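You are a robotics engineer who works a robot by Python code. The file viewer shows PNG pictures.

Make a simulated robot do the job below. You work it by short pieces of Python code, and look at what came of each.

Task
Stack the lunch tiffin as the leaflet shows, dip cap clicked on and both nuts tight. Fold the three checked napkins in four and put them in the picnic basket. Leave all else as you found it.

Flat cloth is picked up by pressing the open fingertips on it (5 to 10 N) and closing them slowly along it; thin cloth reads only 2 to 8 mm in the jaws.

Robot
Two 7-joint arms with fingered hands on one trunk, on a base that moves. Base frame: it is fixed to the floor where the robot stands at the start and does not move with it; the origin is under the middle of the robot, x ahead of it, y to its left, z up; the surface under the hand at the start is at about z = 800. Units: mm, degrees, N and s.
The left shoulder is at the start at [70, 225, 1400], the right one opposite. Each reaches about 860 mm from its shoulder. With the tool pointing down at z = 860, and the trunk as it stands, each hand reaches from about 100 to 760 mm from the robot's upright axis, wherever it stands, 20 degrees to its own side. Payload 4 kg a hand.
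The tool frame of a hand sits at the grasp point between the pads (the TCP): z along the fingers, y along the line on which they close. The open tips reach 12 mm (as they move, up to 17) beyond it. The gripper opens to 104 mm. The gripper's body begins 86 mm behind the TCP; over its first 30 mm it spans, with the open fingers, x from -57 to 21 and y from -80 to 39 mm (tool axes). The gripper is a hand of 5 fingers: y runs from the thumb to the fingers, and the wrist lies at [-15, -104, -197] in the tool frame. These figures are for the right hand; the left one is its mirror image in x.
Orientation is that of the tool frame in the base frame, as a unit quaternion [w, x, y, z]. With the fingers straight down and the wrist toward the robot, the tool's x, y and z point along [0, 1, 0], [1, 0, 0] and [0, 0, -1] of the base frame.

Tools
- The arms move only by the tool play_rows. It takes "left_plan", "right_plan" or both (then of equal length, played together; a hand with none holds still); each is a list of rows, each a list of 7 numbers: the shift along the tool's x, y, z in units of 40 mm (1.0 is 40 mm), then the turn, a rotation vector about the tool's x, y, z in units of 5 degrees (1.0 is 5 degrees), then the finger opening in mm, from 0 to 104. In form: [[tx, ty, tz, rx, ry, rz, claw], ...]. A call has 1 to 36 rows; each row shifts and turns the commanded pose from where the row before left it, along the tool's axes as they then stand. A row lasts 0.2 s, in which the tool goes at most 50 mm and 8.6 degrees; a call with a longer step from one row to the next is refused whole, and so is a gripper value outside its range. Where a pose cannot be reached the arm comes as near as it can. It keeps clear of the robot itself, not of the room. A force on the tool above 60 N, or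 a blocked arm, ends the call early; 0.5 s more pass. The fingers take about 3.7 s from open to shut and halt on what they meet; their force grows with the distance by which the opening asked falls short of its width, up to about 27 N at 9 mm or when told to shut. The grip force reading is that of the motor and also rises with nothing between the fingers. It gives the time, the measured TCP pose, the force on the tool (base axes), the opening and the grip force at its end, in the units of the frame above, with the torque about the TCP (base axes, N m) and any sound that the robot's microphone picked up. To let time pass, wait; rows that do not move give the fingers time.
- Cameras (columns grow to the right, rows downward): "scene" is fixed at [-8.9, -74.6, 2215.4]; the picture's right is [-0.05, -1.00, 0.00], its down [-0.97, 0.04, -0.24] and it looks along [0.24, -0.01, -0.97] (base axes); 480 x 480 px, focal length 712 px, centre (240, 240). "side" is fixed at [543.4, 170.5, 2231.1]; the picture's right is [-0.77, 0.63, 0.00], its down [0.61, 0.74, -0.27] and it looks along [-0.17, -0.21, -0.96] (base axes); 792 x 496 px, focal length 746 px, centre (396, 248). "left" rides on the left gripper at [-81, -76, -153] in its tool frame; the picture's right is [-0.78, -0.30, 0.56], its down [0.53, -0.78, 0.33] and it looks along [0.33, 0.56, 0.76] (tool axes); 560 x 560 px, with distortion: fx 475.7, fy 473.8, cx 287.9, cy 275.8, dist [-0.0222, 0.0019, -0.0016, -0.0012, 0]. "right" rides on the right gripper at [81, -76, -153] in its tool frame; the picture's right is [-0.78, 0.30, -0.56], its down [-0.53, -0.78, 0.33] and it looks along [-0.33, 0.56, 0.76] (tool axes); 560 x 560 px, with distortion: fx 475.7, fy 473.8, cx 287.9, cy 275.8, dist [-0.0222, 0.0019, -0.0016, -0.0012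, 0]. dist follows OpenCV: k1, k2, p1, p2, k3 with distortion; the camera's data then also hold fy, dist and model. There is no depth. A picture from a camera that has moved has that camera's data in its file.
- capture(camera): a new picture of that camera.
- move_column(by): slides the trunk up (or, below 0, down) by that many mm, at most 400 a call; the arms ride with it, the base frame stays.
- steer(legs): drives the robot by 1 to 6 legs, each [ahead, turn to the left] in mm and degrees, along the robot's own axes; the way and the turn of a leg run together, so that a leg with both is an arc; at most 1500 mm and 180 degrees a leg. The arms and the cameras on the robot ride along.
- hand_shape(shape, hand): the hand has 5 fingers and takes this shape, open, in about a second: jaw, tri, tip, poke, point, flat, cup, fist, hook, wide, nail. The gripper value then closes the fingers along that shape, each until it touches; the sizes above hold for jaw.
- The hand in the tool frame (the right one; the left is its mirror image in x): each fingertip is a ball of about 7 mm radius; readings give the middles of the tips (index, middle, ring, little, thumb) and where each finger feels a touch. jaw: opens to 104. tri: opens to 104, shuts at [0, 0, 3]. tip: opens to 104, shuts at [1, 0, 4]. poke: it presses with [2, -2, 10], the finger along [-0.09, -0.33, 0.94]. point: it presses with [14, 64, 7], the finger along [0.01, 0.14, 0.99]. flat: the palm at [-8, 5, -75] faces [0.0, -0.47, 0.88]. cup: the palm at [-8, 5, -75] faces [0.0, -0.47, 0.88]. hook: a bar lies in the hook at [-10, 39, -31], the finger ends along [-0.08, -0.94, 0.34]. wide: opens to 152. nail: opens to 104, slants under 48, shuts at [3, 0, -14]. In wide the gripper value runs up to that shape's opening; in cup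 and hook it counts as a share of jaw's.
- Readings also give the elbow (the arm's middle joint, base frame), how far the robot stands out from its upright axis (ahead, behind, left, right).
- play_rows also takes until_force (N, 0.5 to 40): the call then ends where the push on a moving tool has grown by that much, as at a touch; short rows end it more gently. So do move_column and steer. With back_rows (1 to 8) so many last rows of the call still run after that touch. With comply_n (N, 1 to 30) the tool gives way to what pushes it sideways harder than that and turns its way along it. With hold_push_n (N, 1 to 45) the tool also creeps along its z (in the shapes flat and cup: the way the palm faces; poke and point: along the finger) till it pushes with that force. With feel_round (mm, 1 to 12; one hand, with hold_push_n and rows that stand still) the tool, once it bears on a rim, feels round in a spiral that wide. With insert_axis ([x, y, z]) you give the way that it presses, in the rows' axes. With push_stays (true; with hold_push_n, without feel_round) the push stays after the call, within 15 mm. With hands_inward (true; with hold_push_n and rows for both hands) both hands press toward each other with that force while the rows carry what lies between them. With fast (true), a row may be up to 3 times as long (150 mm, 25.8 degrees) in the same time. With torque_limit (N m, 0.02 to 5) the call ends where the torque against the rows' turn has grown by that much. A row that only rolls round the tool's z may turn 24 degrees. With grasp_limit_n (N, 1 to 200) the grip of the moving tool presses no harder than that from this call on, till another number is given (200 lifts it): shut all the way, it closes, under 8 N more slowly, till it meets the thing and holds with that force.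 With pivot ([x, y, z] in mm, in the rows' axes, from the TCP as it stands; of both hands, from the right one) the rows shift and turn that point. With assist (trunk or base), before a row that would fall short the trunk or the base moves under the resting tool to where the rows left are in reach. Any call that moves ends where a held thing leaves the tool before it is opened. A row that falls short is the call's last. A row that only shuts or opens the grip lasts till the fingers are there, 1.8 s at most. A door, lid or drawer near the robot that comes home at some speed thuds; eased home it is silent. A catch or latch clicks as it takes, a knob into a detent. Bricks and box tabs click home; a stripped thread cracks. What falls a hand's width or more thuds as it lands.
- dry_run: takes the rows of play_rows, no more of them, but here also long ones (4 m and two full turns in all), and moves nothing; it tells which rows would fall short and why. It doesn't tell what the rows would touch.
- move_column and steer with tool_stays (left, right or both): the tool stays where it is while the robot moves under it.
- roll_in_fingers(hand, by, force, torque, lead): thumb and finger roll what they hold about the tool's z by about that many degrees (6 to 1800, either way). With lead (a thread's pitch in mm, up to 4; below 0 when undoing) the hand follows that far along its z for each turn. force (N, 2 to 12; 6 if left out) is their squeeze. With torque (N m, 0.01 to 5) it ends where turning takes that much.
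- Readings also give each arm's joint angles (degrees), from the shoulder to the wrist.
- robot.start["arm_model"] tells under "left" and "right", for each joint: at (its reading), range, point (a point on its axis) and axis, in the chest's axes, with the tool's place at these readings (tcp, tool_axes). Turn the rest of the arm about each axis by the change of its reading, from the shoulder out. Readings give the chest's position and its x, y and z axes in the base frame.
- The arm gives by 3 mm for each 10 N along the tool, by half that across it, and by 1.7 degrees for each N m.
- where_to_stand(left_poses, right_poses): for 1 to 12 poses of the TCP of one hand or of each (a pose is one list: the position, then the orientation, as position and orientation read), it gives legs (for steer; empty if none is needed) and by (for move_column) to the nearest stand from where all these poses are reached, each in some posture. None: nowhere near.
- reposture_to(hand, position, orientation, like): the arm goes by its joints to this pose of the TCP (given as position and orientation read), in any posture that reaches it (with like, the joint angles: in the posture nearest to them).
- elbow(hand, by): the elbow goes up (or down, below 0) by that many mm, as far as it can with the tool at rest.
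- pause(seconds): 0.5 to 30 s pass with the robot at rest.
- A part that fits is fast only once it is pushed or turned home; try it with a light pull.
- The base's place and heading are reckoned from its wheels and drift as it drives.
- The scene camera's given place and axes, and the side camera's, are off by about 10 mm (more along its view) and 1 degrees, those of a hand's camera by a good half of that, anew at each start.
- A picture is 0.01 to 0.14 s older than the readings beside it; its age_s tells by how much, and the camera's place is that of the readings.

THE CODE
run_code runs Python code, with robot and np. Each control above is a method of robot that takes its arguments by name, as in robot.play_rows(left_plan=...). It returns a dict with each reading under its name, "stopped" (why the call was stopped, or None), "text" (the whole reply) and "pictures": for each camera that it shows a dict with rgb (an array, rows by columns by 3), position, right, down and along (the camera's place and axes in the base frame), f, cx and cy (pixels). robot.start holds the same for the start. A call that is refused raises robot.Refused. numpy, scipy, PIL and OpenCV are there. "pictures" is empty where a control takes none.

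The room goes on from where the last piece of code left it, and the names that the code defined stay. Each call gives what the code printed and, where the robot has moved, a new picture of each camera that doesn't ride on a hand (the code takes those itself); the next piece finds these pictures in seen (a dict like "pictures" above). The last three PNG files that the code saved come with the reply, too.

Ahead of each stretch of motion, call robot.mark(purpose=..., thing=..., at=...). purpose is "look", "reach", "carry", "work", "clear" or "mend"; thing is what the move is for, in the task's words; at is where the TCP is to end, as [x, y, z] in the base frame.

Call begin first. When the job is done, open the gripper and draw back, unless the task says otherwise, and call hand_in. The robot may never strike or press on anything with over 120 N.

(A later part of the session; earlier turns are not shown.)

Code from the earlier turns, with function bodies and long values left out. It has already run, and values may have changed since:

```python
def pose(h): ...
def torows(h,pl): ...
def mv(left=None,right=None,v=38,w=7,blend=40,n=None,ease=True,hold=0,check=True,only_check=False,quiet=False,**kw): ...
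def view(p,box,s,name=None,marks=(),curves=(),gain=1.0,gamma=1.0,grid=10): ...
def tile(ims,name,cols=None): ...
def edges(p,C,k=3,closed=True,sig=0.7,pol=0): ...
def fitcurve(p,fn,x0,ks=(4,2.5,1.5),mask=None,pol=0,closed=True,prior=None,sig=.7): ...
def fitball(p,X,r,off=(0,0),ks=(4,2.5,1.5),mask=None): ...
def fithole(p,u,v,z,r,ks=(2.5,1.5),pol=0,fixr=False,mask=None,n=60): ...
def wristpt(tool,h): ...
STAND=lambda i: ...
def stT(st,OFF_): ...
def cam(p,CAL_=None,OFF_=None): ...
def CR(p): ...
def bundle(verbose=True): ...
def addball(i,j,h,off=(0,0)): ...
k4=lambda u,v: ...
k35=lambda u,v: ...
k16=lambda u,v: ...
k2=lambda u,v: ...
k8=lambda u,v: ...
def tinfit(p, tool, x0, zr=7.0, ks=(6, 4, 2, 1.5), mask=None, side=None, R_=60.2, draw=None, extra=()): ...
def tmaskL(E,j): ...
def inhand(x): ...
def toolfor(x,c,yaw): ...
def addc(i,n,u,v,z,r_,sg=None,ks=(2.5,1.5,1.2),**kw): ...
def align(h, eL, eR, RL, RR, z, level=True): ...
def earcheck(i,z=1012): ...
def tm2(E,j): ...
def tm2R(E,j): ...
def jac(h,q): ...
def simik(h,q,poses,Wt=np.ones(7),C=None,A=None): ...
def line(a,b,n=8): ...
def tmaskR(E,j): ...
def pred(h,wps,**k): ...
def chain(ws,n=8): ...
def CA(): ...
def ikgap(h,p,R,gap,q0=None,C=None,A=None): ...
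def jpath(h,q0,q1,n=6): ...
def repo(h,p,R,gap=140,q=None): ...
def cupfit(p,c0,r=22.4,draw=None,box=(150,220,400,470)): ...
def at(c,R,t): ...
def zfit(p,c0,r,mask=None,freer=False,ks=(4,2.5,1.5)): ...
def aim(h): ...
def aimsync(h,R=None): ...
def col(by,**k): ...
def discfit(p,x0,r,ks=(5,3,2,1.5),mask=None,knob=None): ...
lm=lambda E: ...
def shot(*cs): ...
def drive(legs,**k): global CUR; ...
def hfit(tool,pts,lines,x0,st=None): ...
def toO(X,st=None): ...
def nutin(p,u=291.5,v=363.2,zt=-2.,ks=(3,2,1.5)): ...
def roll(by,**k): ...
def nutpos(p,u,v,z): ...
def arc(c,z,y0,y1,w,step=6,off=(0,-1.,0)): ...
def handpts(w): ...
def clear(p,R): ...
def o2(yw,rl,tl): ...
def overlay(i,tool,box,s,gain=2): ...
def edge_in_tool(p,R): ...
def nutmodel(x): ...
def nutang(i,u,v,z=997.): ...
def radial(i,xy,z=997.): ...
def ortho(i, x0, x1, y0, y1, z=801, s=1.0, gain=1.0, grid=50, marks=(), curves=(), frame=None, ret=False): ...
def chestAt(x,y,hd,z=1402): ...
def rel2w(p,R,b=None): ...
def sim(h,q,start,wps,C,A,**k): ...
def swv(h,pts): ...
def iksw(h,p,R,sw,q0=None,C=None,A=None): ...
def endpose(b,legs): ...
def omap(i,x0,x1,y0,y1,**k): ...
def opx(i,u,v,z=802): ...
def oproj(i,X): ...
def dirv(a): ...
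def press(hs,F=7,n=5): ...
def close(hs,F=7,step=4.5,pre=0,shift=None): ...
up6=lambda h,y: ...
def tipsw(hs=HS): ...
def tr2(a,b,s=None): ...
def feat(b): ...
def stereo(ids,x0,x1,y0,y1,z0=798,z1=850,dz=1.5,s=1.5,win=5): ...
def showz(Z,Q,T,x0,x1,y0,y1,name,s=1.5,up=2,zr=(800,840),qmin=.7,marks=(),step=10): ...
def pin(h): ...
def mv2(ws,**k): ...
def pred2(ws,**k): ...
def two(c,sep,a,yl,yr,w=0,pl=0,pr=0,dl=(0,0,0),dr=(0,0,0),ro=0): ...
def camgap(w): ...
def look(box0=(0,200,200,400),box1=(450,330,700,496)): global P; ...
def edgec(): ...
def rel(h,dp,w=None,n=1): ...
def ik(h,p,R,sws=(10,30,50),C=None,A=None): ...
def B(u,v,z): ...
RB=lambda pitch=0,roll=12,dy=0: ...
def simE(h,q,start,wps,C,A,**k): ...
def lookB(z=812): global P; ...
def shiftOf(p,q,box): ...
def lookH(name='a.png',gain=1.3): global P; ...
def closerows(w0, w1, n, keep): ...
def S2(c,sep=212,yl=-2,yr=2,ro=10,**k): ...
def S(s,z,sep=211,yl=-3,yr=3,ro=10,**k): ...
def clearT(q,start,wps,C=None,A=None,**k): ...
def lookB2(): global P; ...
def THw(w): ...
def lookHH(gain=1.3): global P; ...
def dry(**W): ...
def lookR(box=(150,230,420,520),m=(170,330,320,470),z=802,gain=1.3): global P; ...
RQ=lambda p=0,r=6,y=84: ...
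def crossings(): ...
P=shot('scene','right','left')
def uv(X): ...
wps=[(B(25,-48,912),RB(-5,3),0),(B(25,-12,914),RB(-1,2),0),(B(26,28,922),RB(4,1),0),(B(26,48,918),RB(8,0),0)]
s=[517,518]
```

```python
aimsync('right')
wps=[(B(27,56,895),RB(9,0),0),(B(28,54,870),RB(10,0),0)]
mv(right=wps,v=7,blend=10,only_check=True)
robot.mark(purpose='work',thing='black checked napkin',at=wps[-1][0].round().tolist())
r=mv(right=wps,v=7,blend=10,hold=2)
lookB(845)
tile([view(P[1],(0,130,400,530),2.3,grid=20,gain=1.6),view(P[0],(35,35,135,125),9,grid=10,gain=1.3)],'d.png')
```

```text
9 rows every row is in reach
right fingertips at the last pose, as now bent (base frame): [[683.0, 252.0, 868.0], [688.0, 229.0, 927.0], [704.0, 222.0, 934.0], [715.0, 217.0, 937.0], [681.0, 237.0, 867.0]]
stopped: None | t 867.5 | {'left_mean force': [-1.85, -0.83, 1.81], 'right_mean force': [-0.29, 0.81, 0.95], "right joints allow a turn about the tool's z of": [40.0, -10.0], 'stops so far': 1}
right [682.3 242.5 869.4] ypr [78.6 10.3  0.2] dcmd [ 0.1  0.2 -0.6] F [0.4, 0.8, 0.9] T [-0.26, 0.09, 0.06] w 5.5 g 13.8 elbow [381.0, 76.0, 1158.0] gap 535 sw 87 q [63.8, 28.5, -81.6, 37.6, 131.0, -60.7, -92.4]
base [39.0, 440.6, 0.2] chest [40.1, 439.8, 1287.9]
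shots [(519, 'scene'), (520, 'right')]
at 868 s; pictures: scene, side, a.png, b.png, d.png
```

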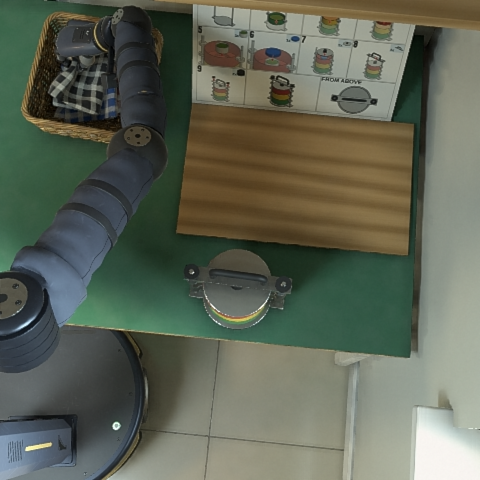

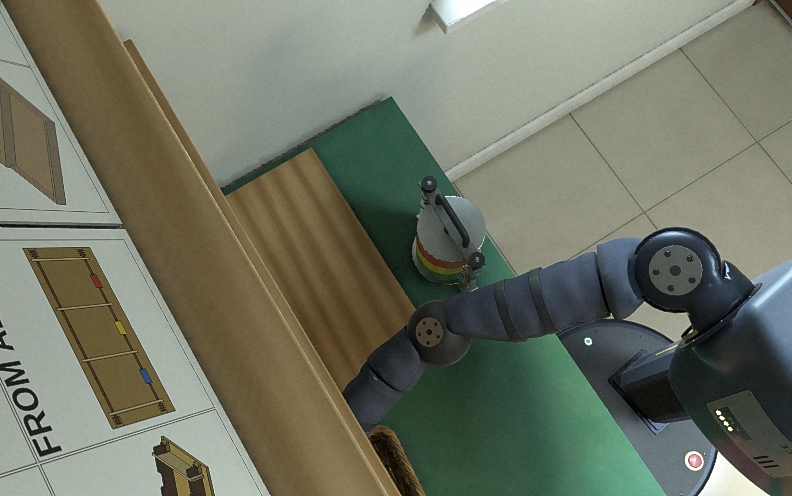

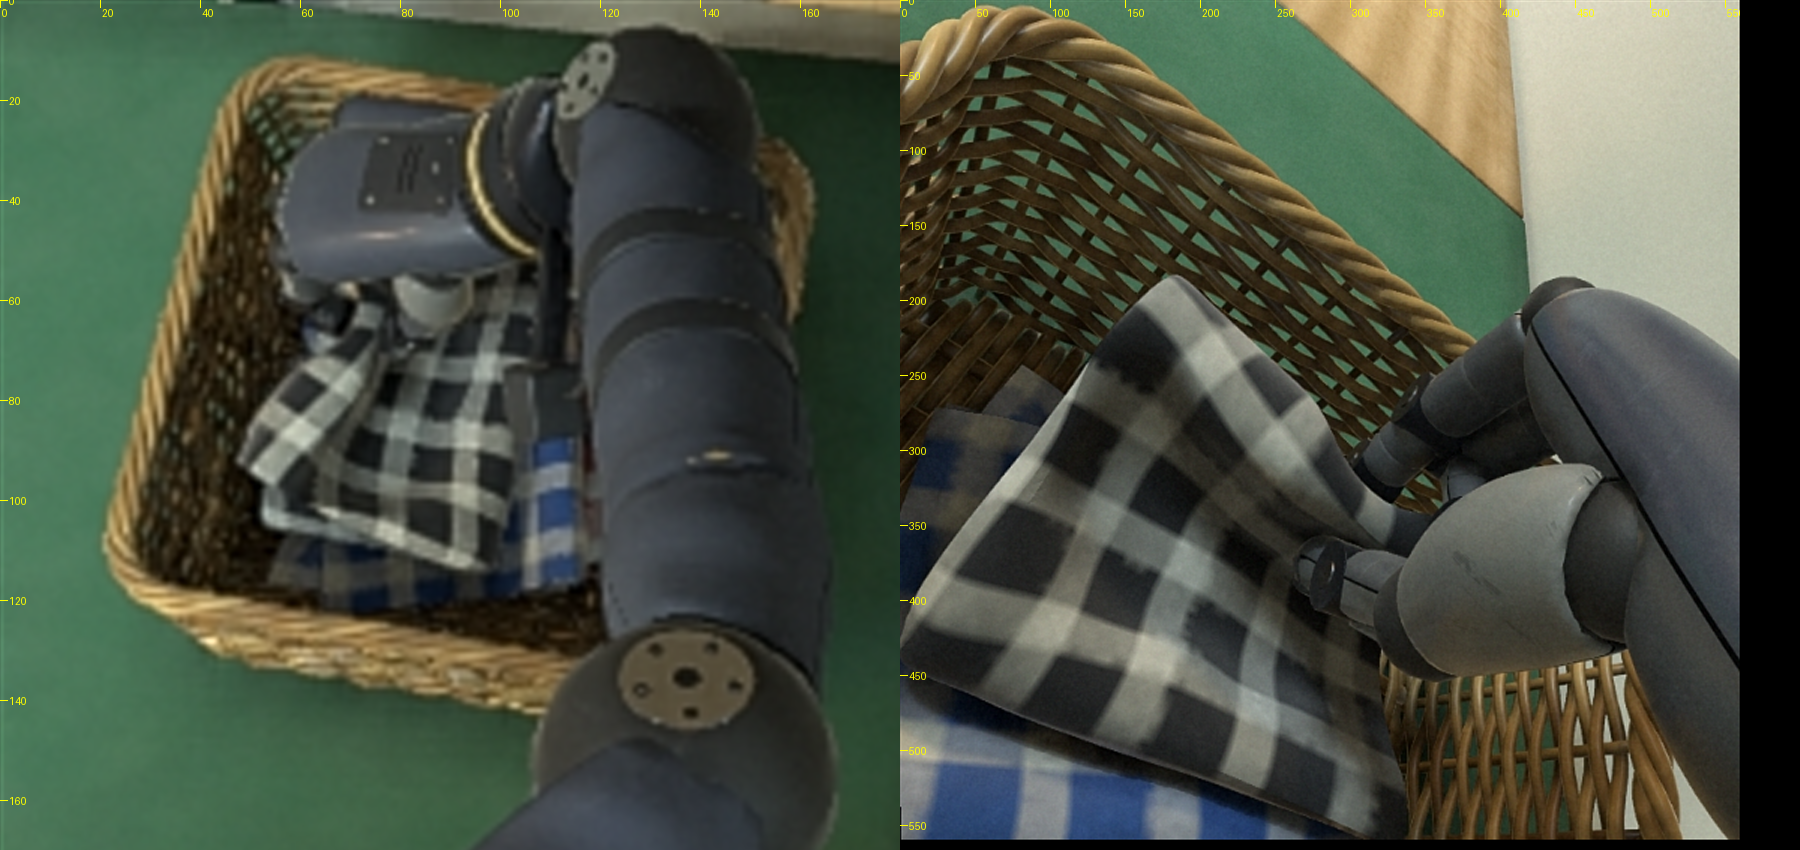

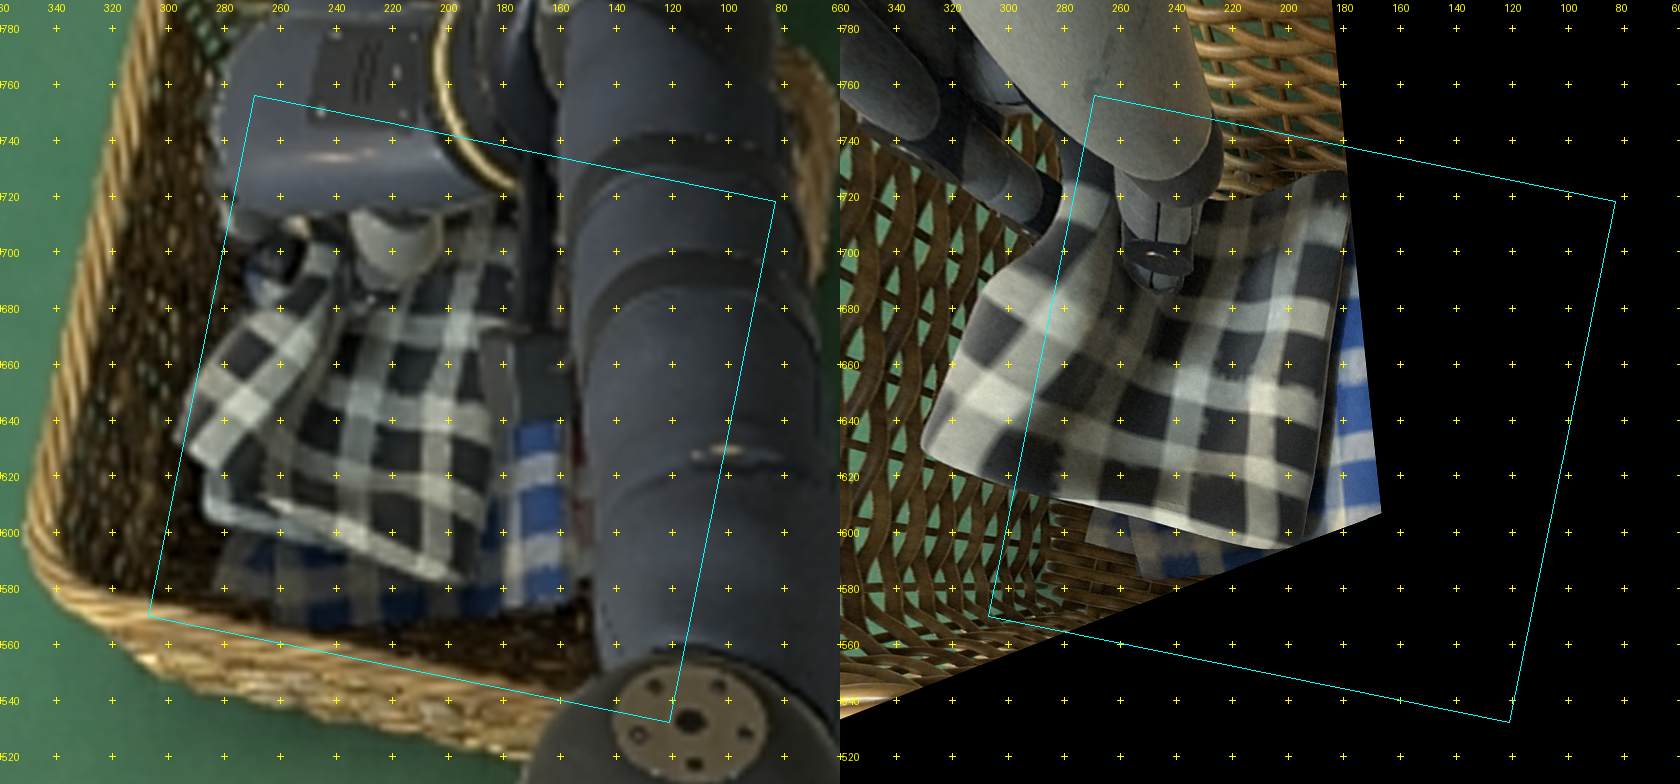

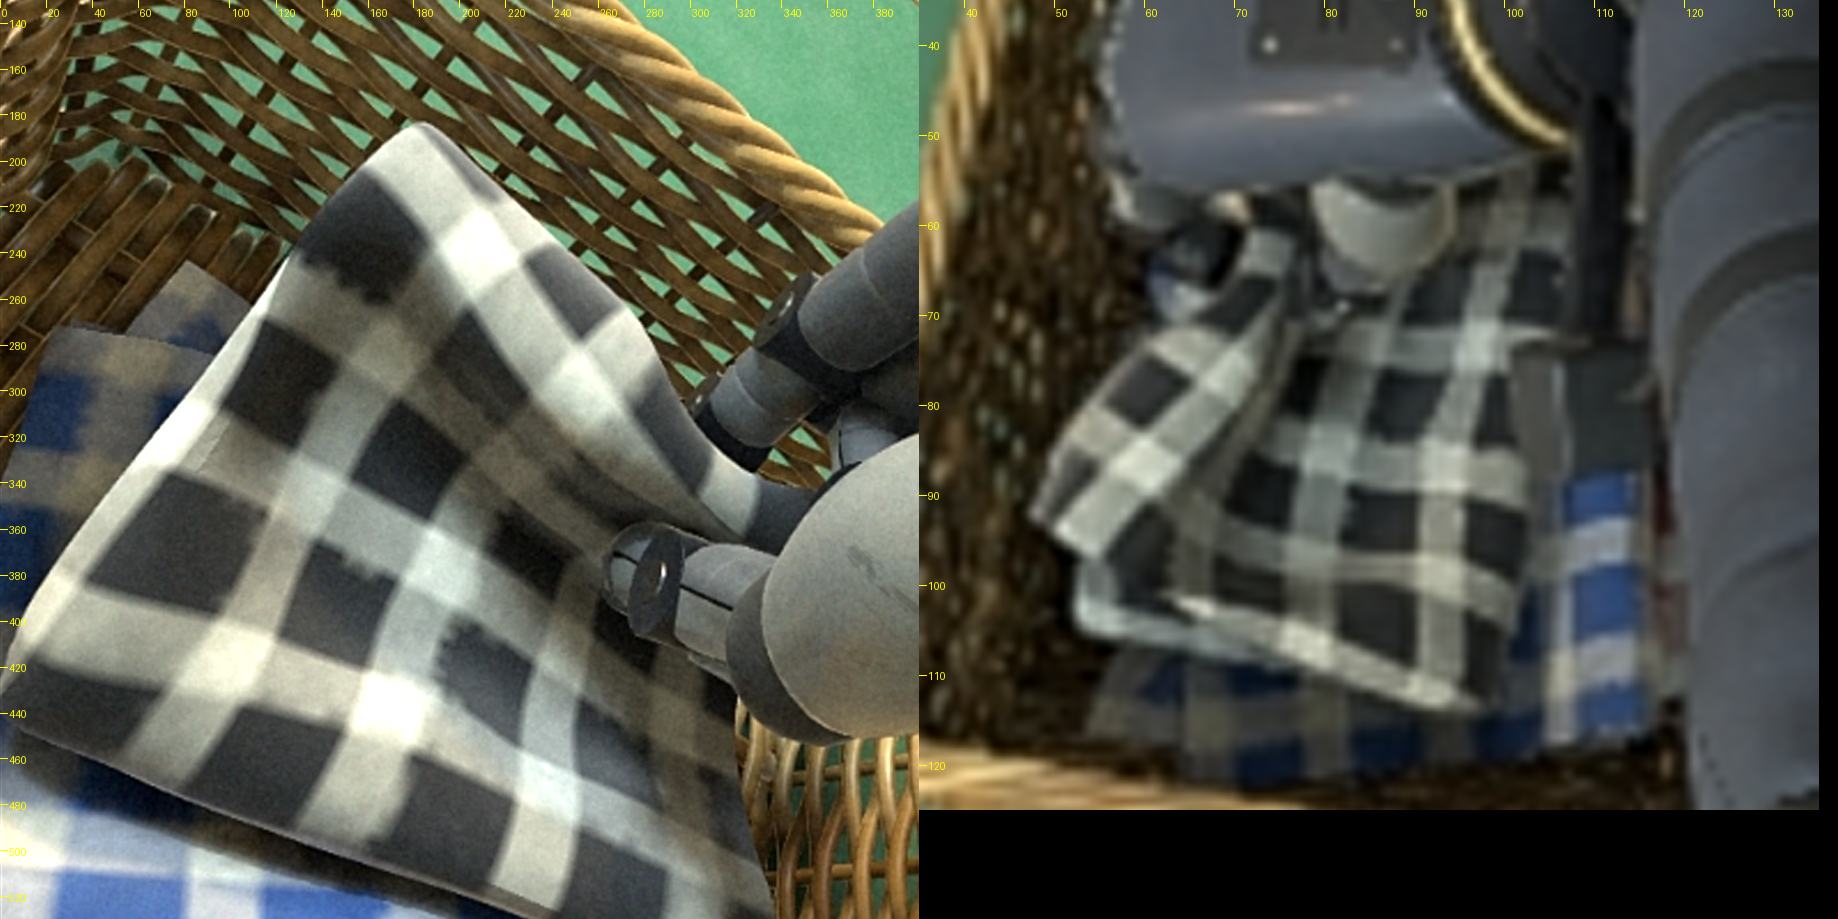

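```python
aimsync('right')
wps=[(B(27,36,912),RB(6,1),0),(B(26,2,936),RB(1,2),0),(B(25,-24,926),RB(-3,2),0),(B(25,-28,906),RB(-3,2),0),(B(26,0,904),RB(2,1),0),(B(27,22,895),RB(7,0),0)]
mv(right=wps,v=10,blend=14,only_check=True)
robot.mark(purpose='mend',thing='black checked napkin',at=wps[-1][0].round().tolist())
r=mv(right=wps,v=10,blend=14,hold=1)
lookB(845)
tile([view(P[1],(0,130,400,530),2.3,grid=20,gain=1.6),view(P[0],(35,35,135,125),9,grid=10,gain=1.3)],'d.png')
```

```text
20 rows every row is in reach
right fingertips at the last pose, as now bent (base frame): [[675.0, 220.0, 893.0], [681.0, 200.0, 953.0], [697.0, 194.0, 960.0], [708.0, 190.0, 963.0], [673.0, 205.0, 892.0]]
stopped: None | t 875.5 | {"right joints allow a turn about the tool's z of": [40.0, -20.0], 'stops so far': 1}
right [674.6 210.8 894.7] ypr [78.5  7.  -0.1] dcmd [-0.2 -0.4 -0.3] F [1.4, 0.2, -2.0] T [0.1, 0.25, 0.08] w 5.5 g 14.5 elbow [373.0, 45.0, 1181.0] gap 503 sw 91 q [67.5, 34.5, -85.4, 45.0, 129.7, -61.0, -87.5]
base [39.0, 440.6, 0.2] chest [40.0, 439.6, 1287.7]
shots [(521, 'scene'), (522, 'right')]
at 876 s; pictures: scene, side, a.png, b.png, d.png
```

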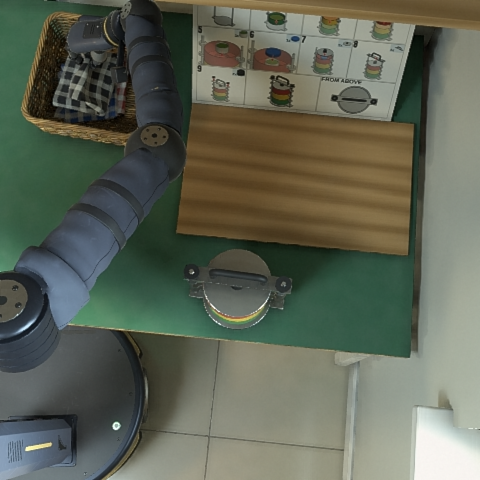

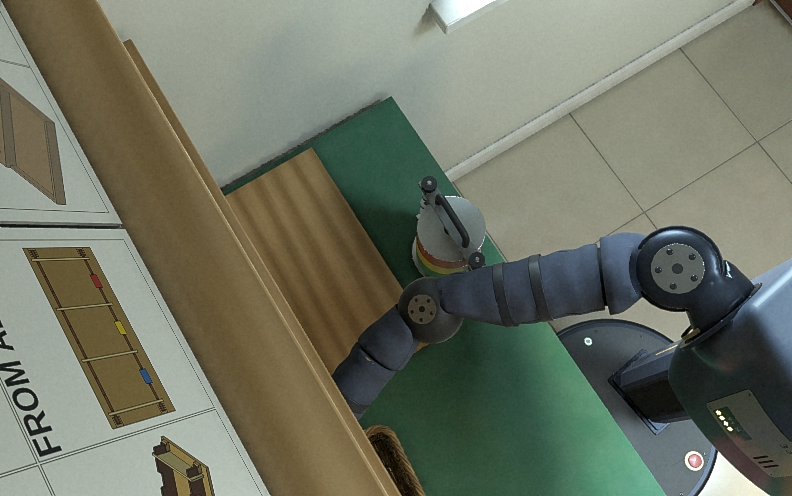

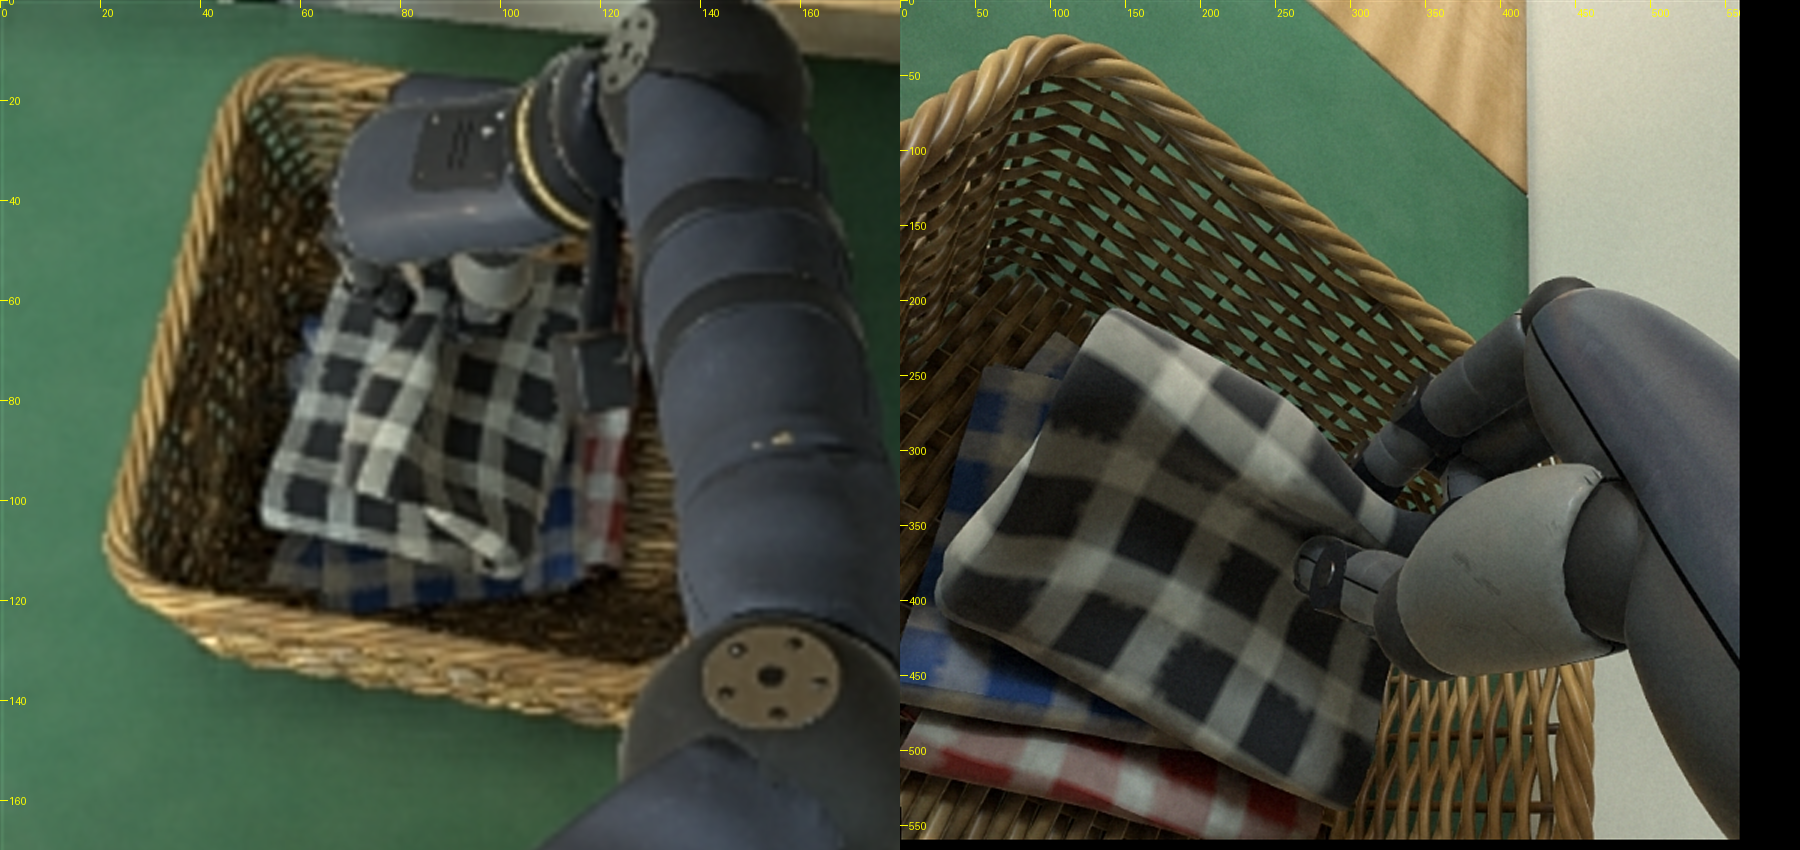

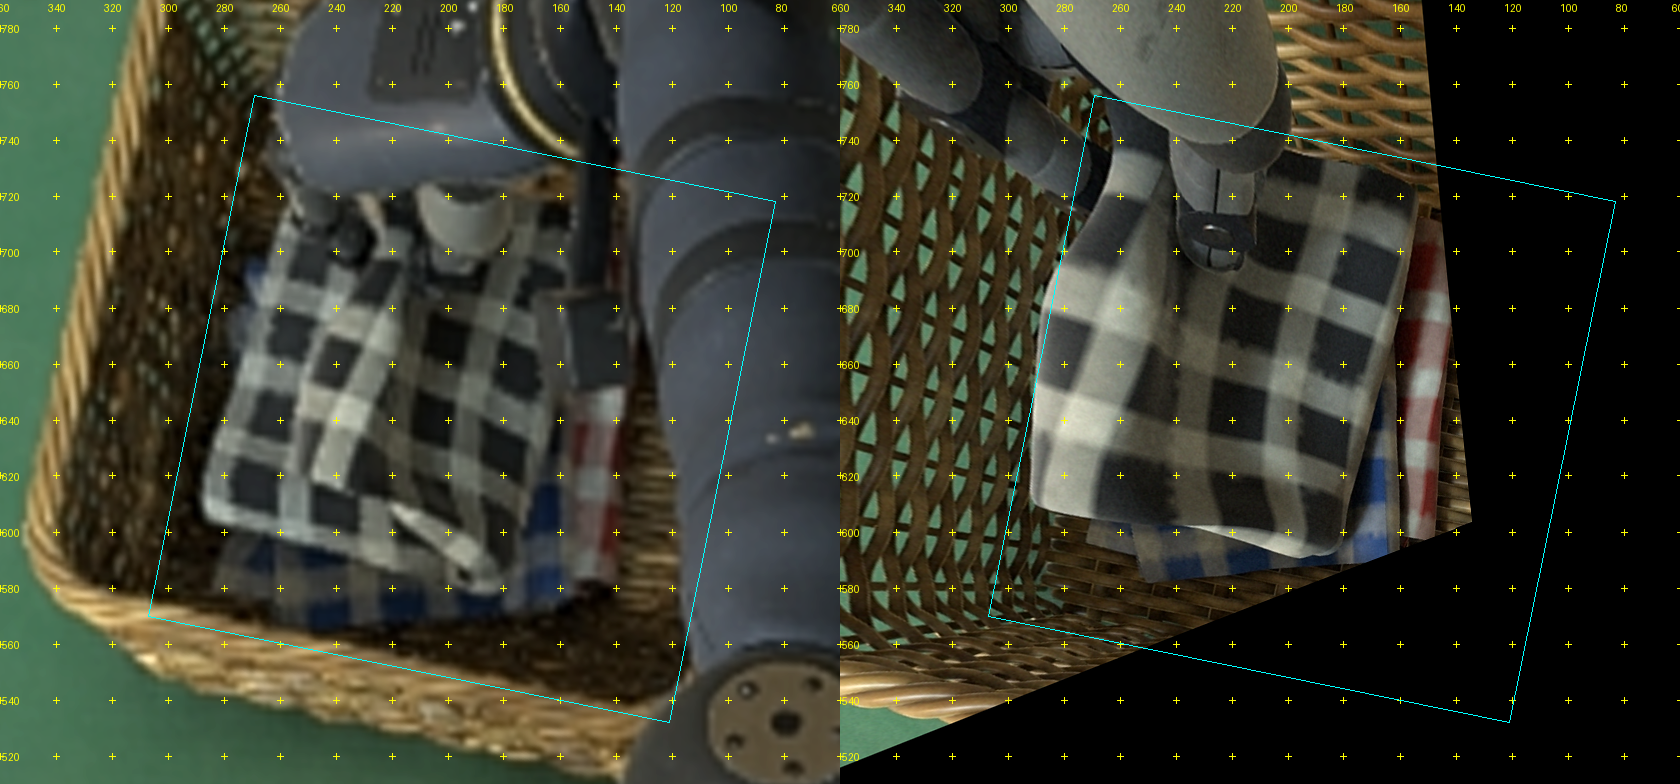

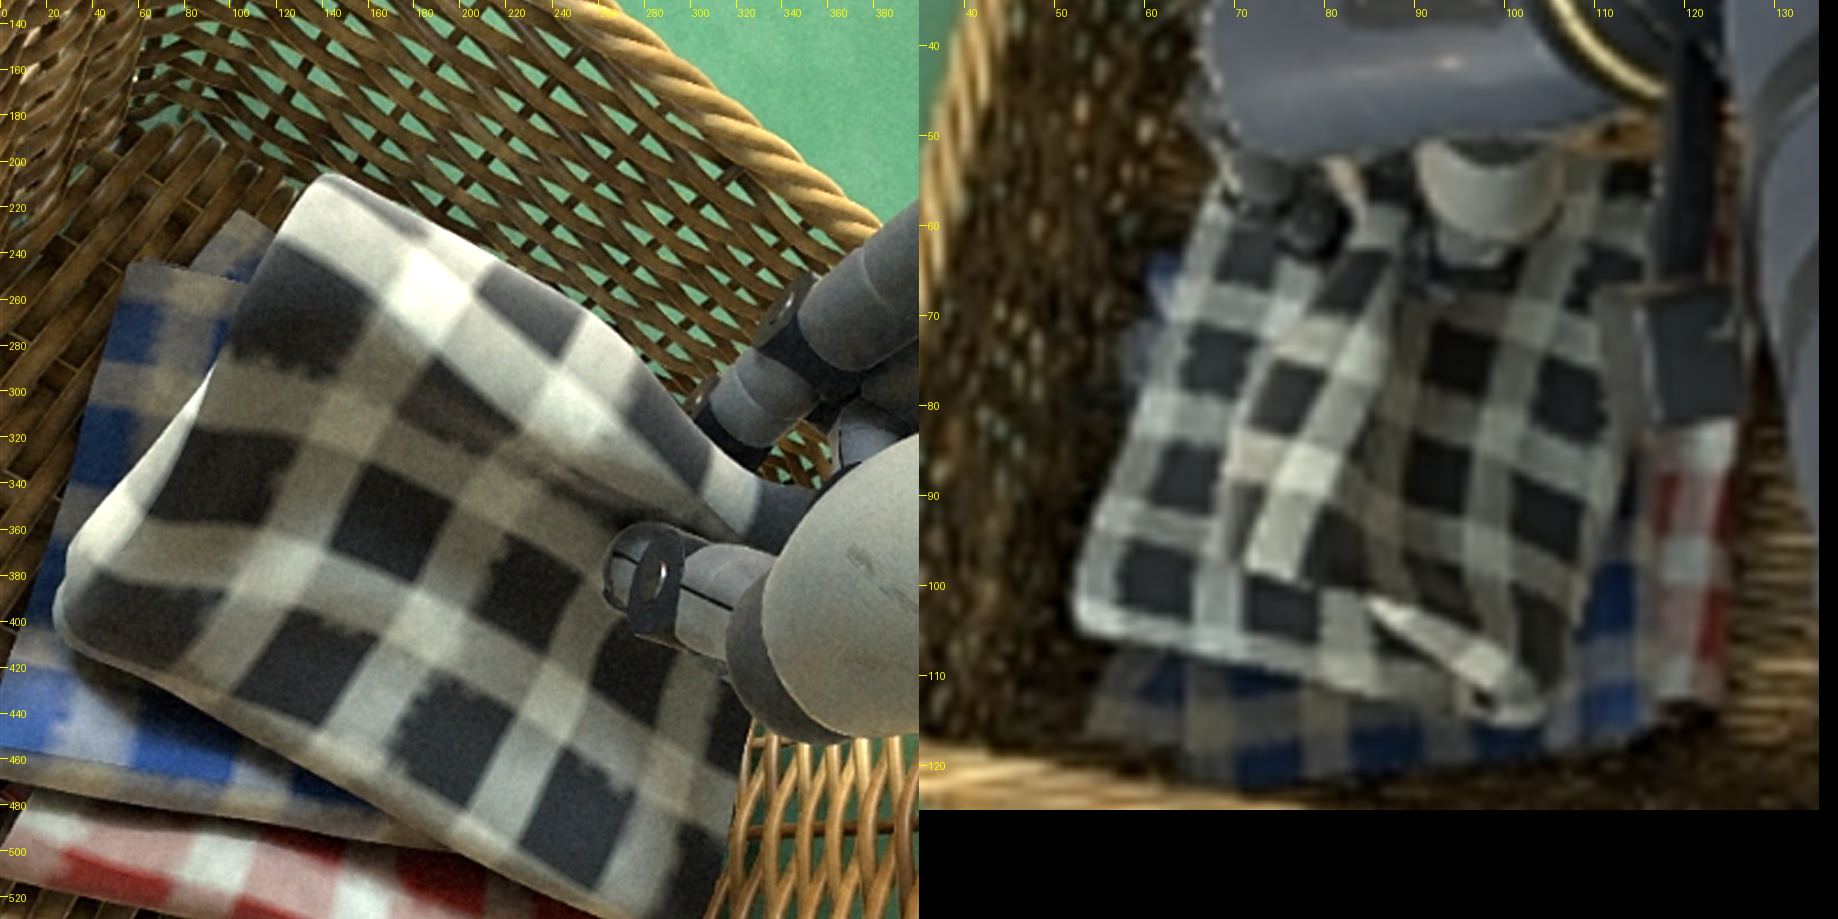

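```python
aimsync('right')
wps=[(B(28,42,883),RB(10,0),0),(B(28,48,870),RB(12,0),0),(B(28,45,860),RB(12,0),0)]
mv(right=wps,v=7,blend=8,only_check=True)
robot.mark(purpose='work',thing='black checked napkin',at=wps[-1][0].round().tolist())
r=mv(right=wps,v=7,blend=8,hold=2)
lookB(845)
tile([view(P[1],(0,130,400,530),2.3,grid=20,gain=1.6),view(P[0],(35,35,135,125),9,grid=10,gain=1.3)],'d.png')
```

```text
9 rows every row is in reach
right fingertips at the last pose, as now bent (base frame): [[681.0, 243.0, 859.0], [685.0, 218.0, 917.0], [701.0, 211.0, 924.0], [713.0, 206.0, 927.0], [679.0, 228.0, 857.0]]
stopped: None | t 880.7 | {'left_mean force': [-2.31, -0.52, 2.39], 'right_mean force': [-0.37, 1.28, 0.24], "right joints allow a turn about the tool's z of": [40.0, 0.0], 'stops so far': 1}
right [680.8 232.7 859.7] ypr [78.6 11.6 -0. ] dcmd [ 0.4 -0.8 -0.3] F [-0.4, 1.5, 0.1] T [-0.31, 0.04, -0.02] w 5.5 g 14.5 elbow [381.0, 81.0, 1152.0] gap 540 sw 86 q [62.6, 27.4, -80.2, 32.8, 132.9, -63.2, -96.7]
base [39.0, 440.6, 0.2] chest [40.1, 439.7, 1287.7]
shots [(523, 'scene'), (524, 'right')]
at 881 s; pictures: scene, side, a.png, b.png, d.png
```

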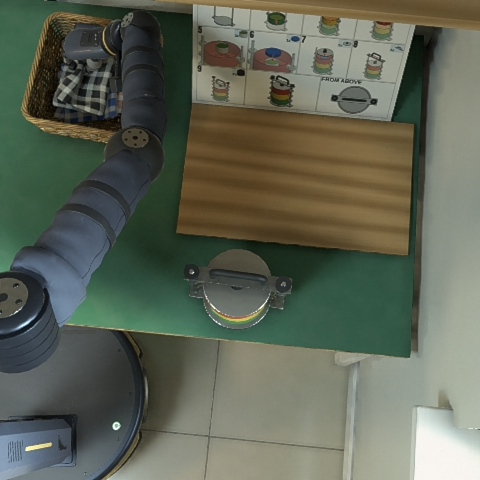

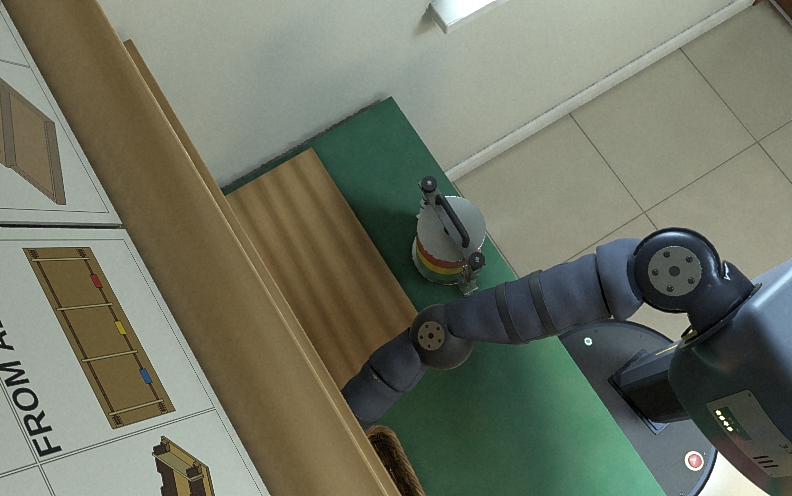

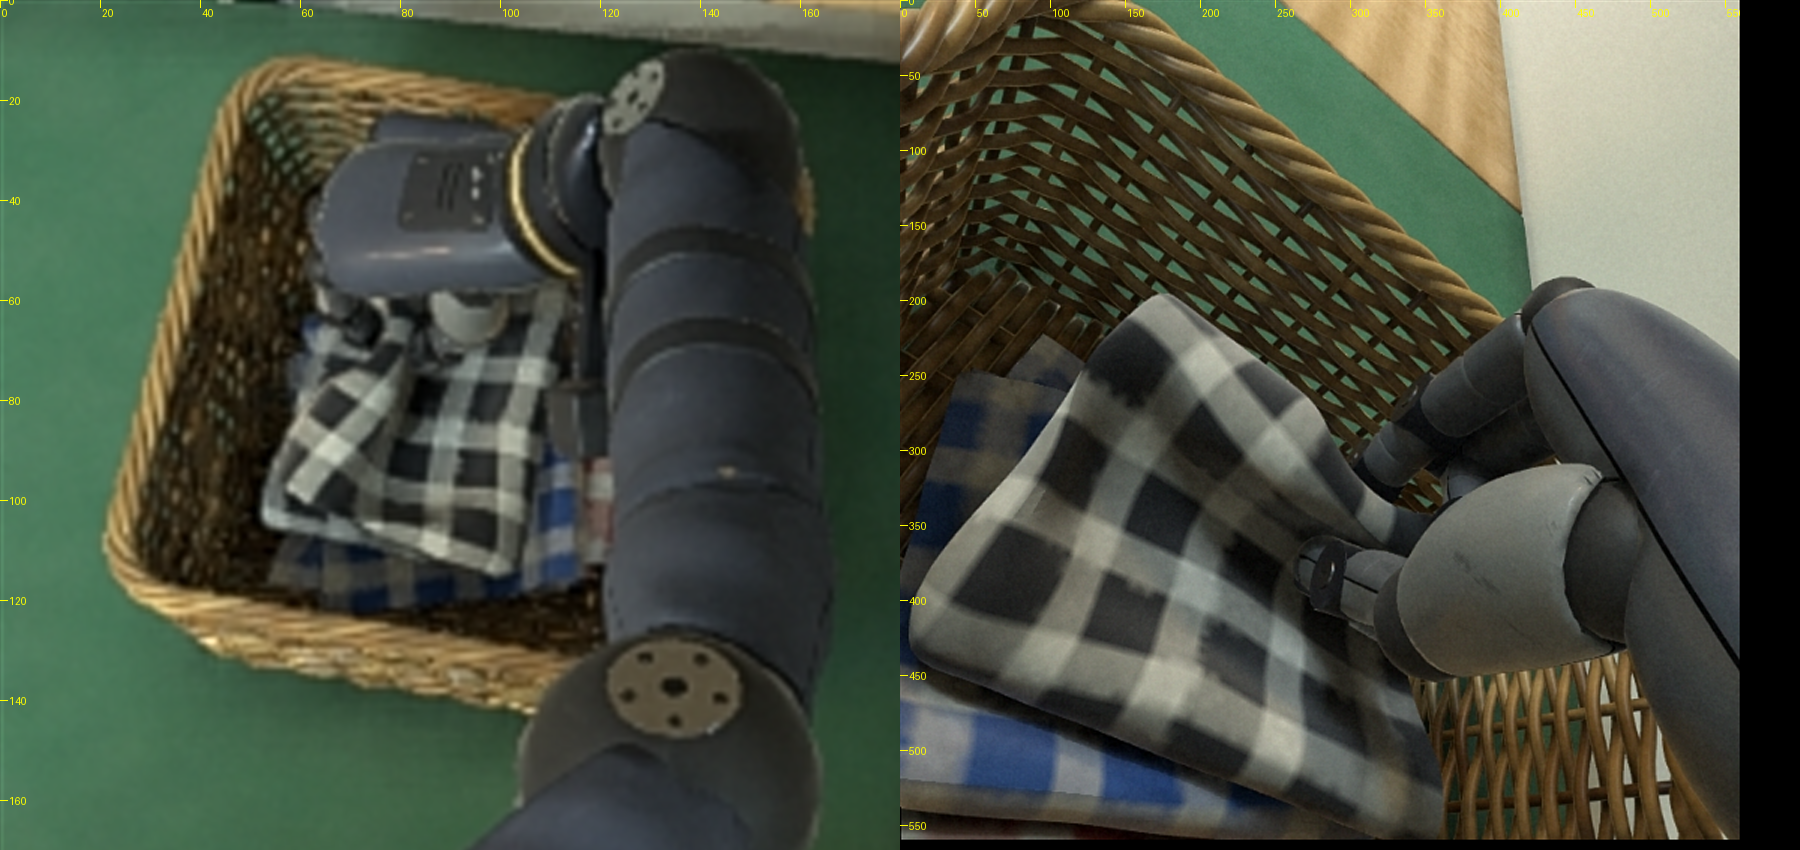

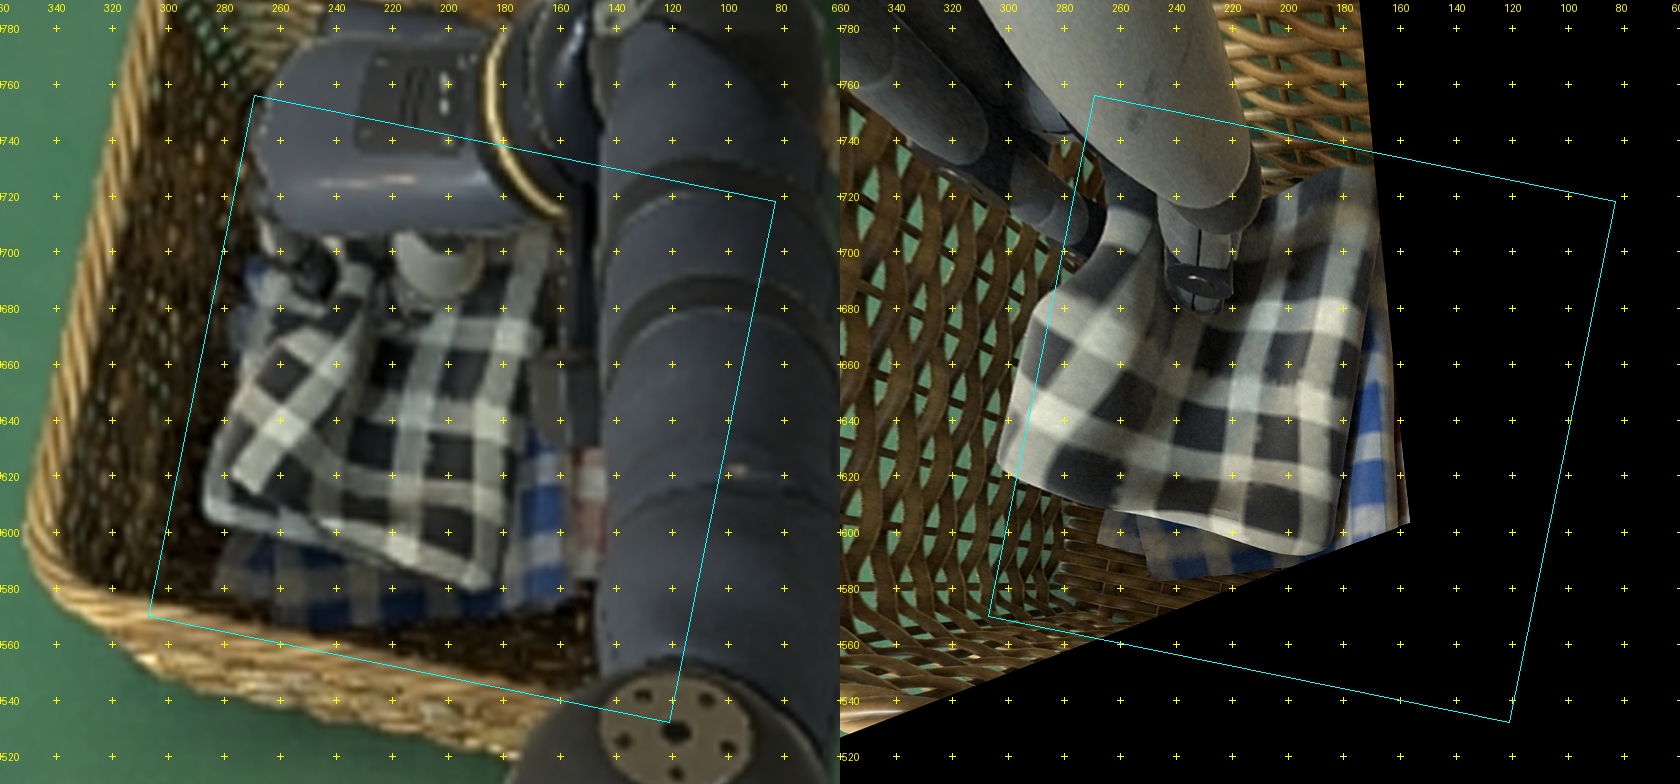

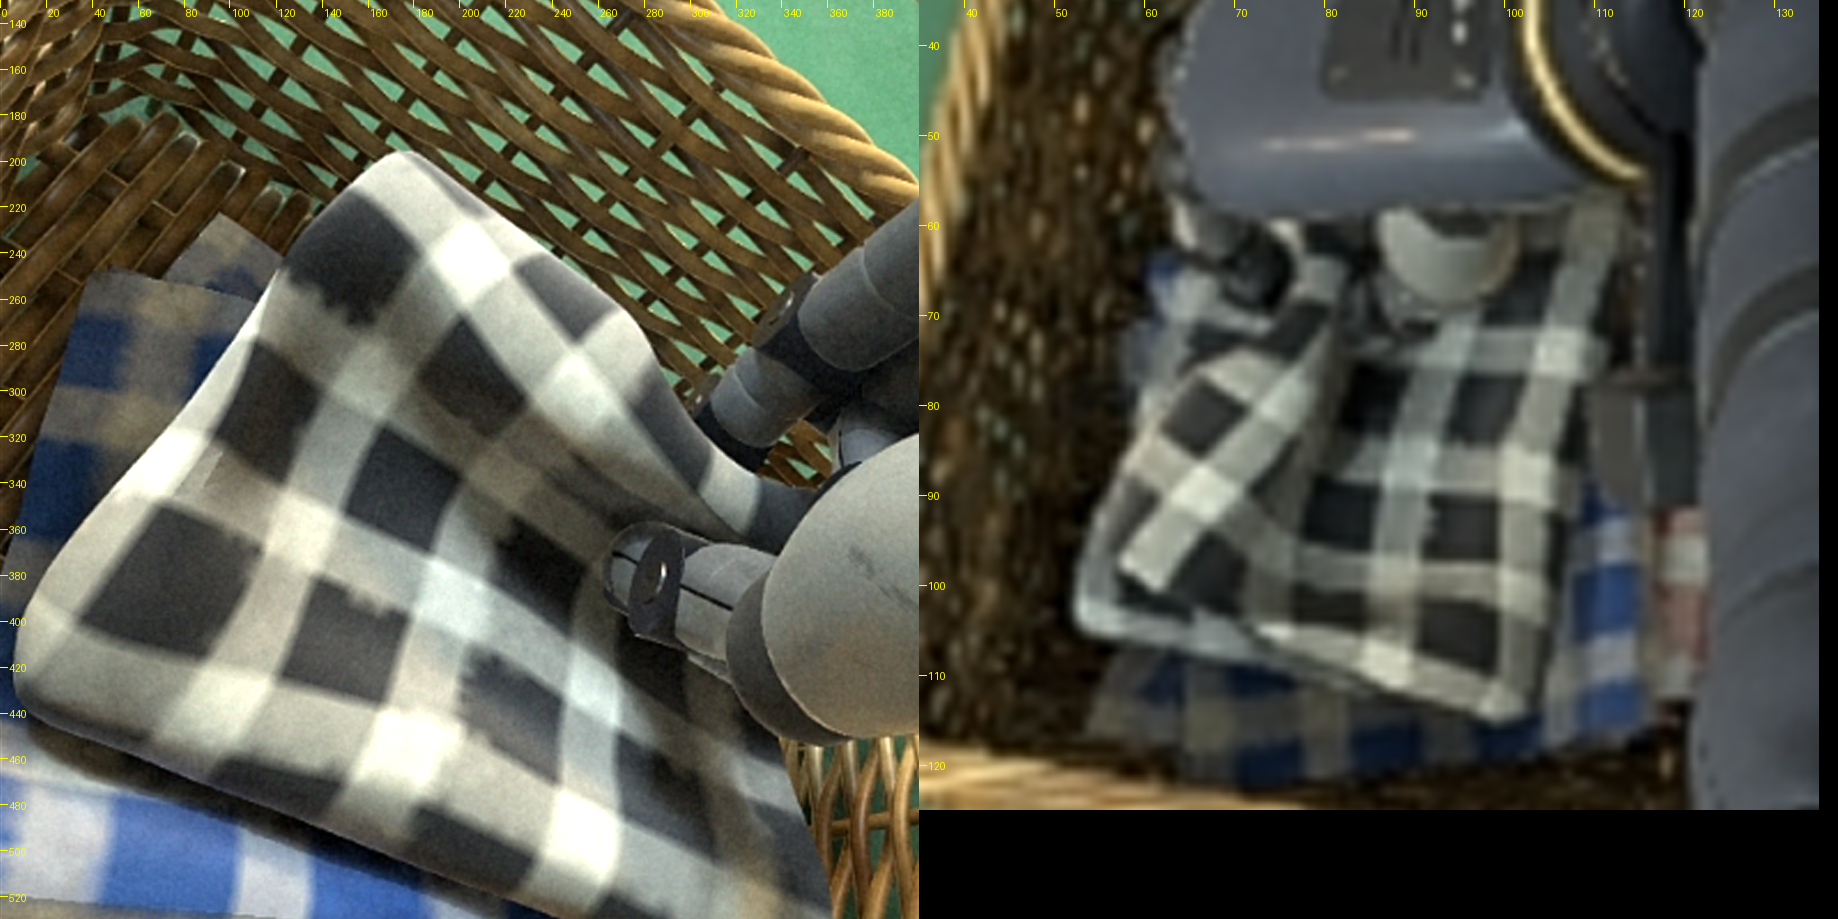

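```python
aimsync('right')
wps=[(B(27,32,897),RB(8,0),0),(B(26,5,919),RB(3,1),0),(B(25,-27,919),RB(-2,2),0),(B(25,-42,899),RB(-3,2),0),(B(26,-15,900),RB(4,1),0),(B(27,6,890),RB(10,0),0),(B(27,21,879),RB(12,0),0),(B(27,22,868),RB(12,0),0),(B(27,18,857),RB(10,0),0)]
mv(right=wps,v=10,blend=10,only_check=True)
robot.mark(purpose='mend',thing='black checked napkin',at=wps[-1][0].round().tolist())
r=mv(right=wps,v=10,blend=10,hold=2)
lookB(845)
tile([view(P[1],(0,130,400,530),2.3,grid=20,gain=1.6),view(P[0],(35,35,135,125),9,grid=10,gain=1.3)],'d.png')
```

```text
23 rows every row is in reach
right fingertips at the last pose, as now bent (base frame): [[675.0, 216.0, 855.0], [680.0, 193.0, 914.0], [696.0, 186.0, 921.0], [707.0, 181.0, 924.0], [673.0, 201.0, 854.0]]
stopped: None | t 889.3 | {'left_mean force': [-2.79, -0.75, 2.92], 'right_mean force': [-0.06, -0.31, -1.44], "right joints allow a turn about the tool's z of": [50.0, -10.0], 'stops so far': 1}
right [674.1 207.1 856.6] ypr [78.5 10.5 -0. ] dcmd [ 0.1 -0.2 -0.4] F [0.0, -0.4, -1.4] T [0.17, -0.01, -0.13] w 5.5 g 14.1 elbow [375.0, 70.0, 1154.0] gap 528 sw 88 q [62.4, 29.6, -80.9, 33.1, 133.1, -64.1, -97.8]
base [39.0, 440.6, 0.2] chest [40.1, 439.7, 1288.7]
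shots [(525, 'scene'), (526, 'right')]
at 889 s; pictures: scene, side, a.png, b.png, d.png
```

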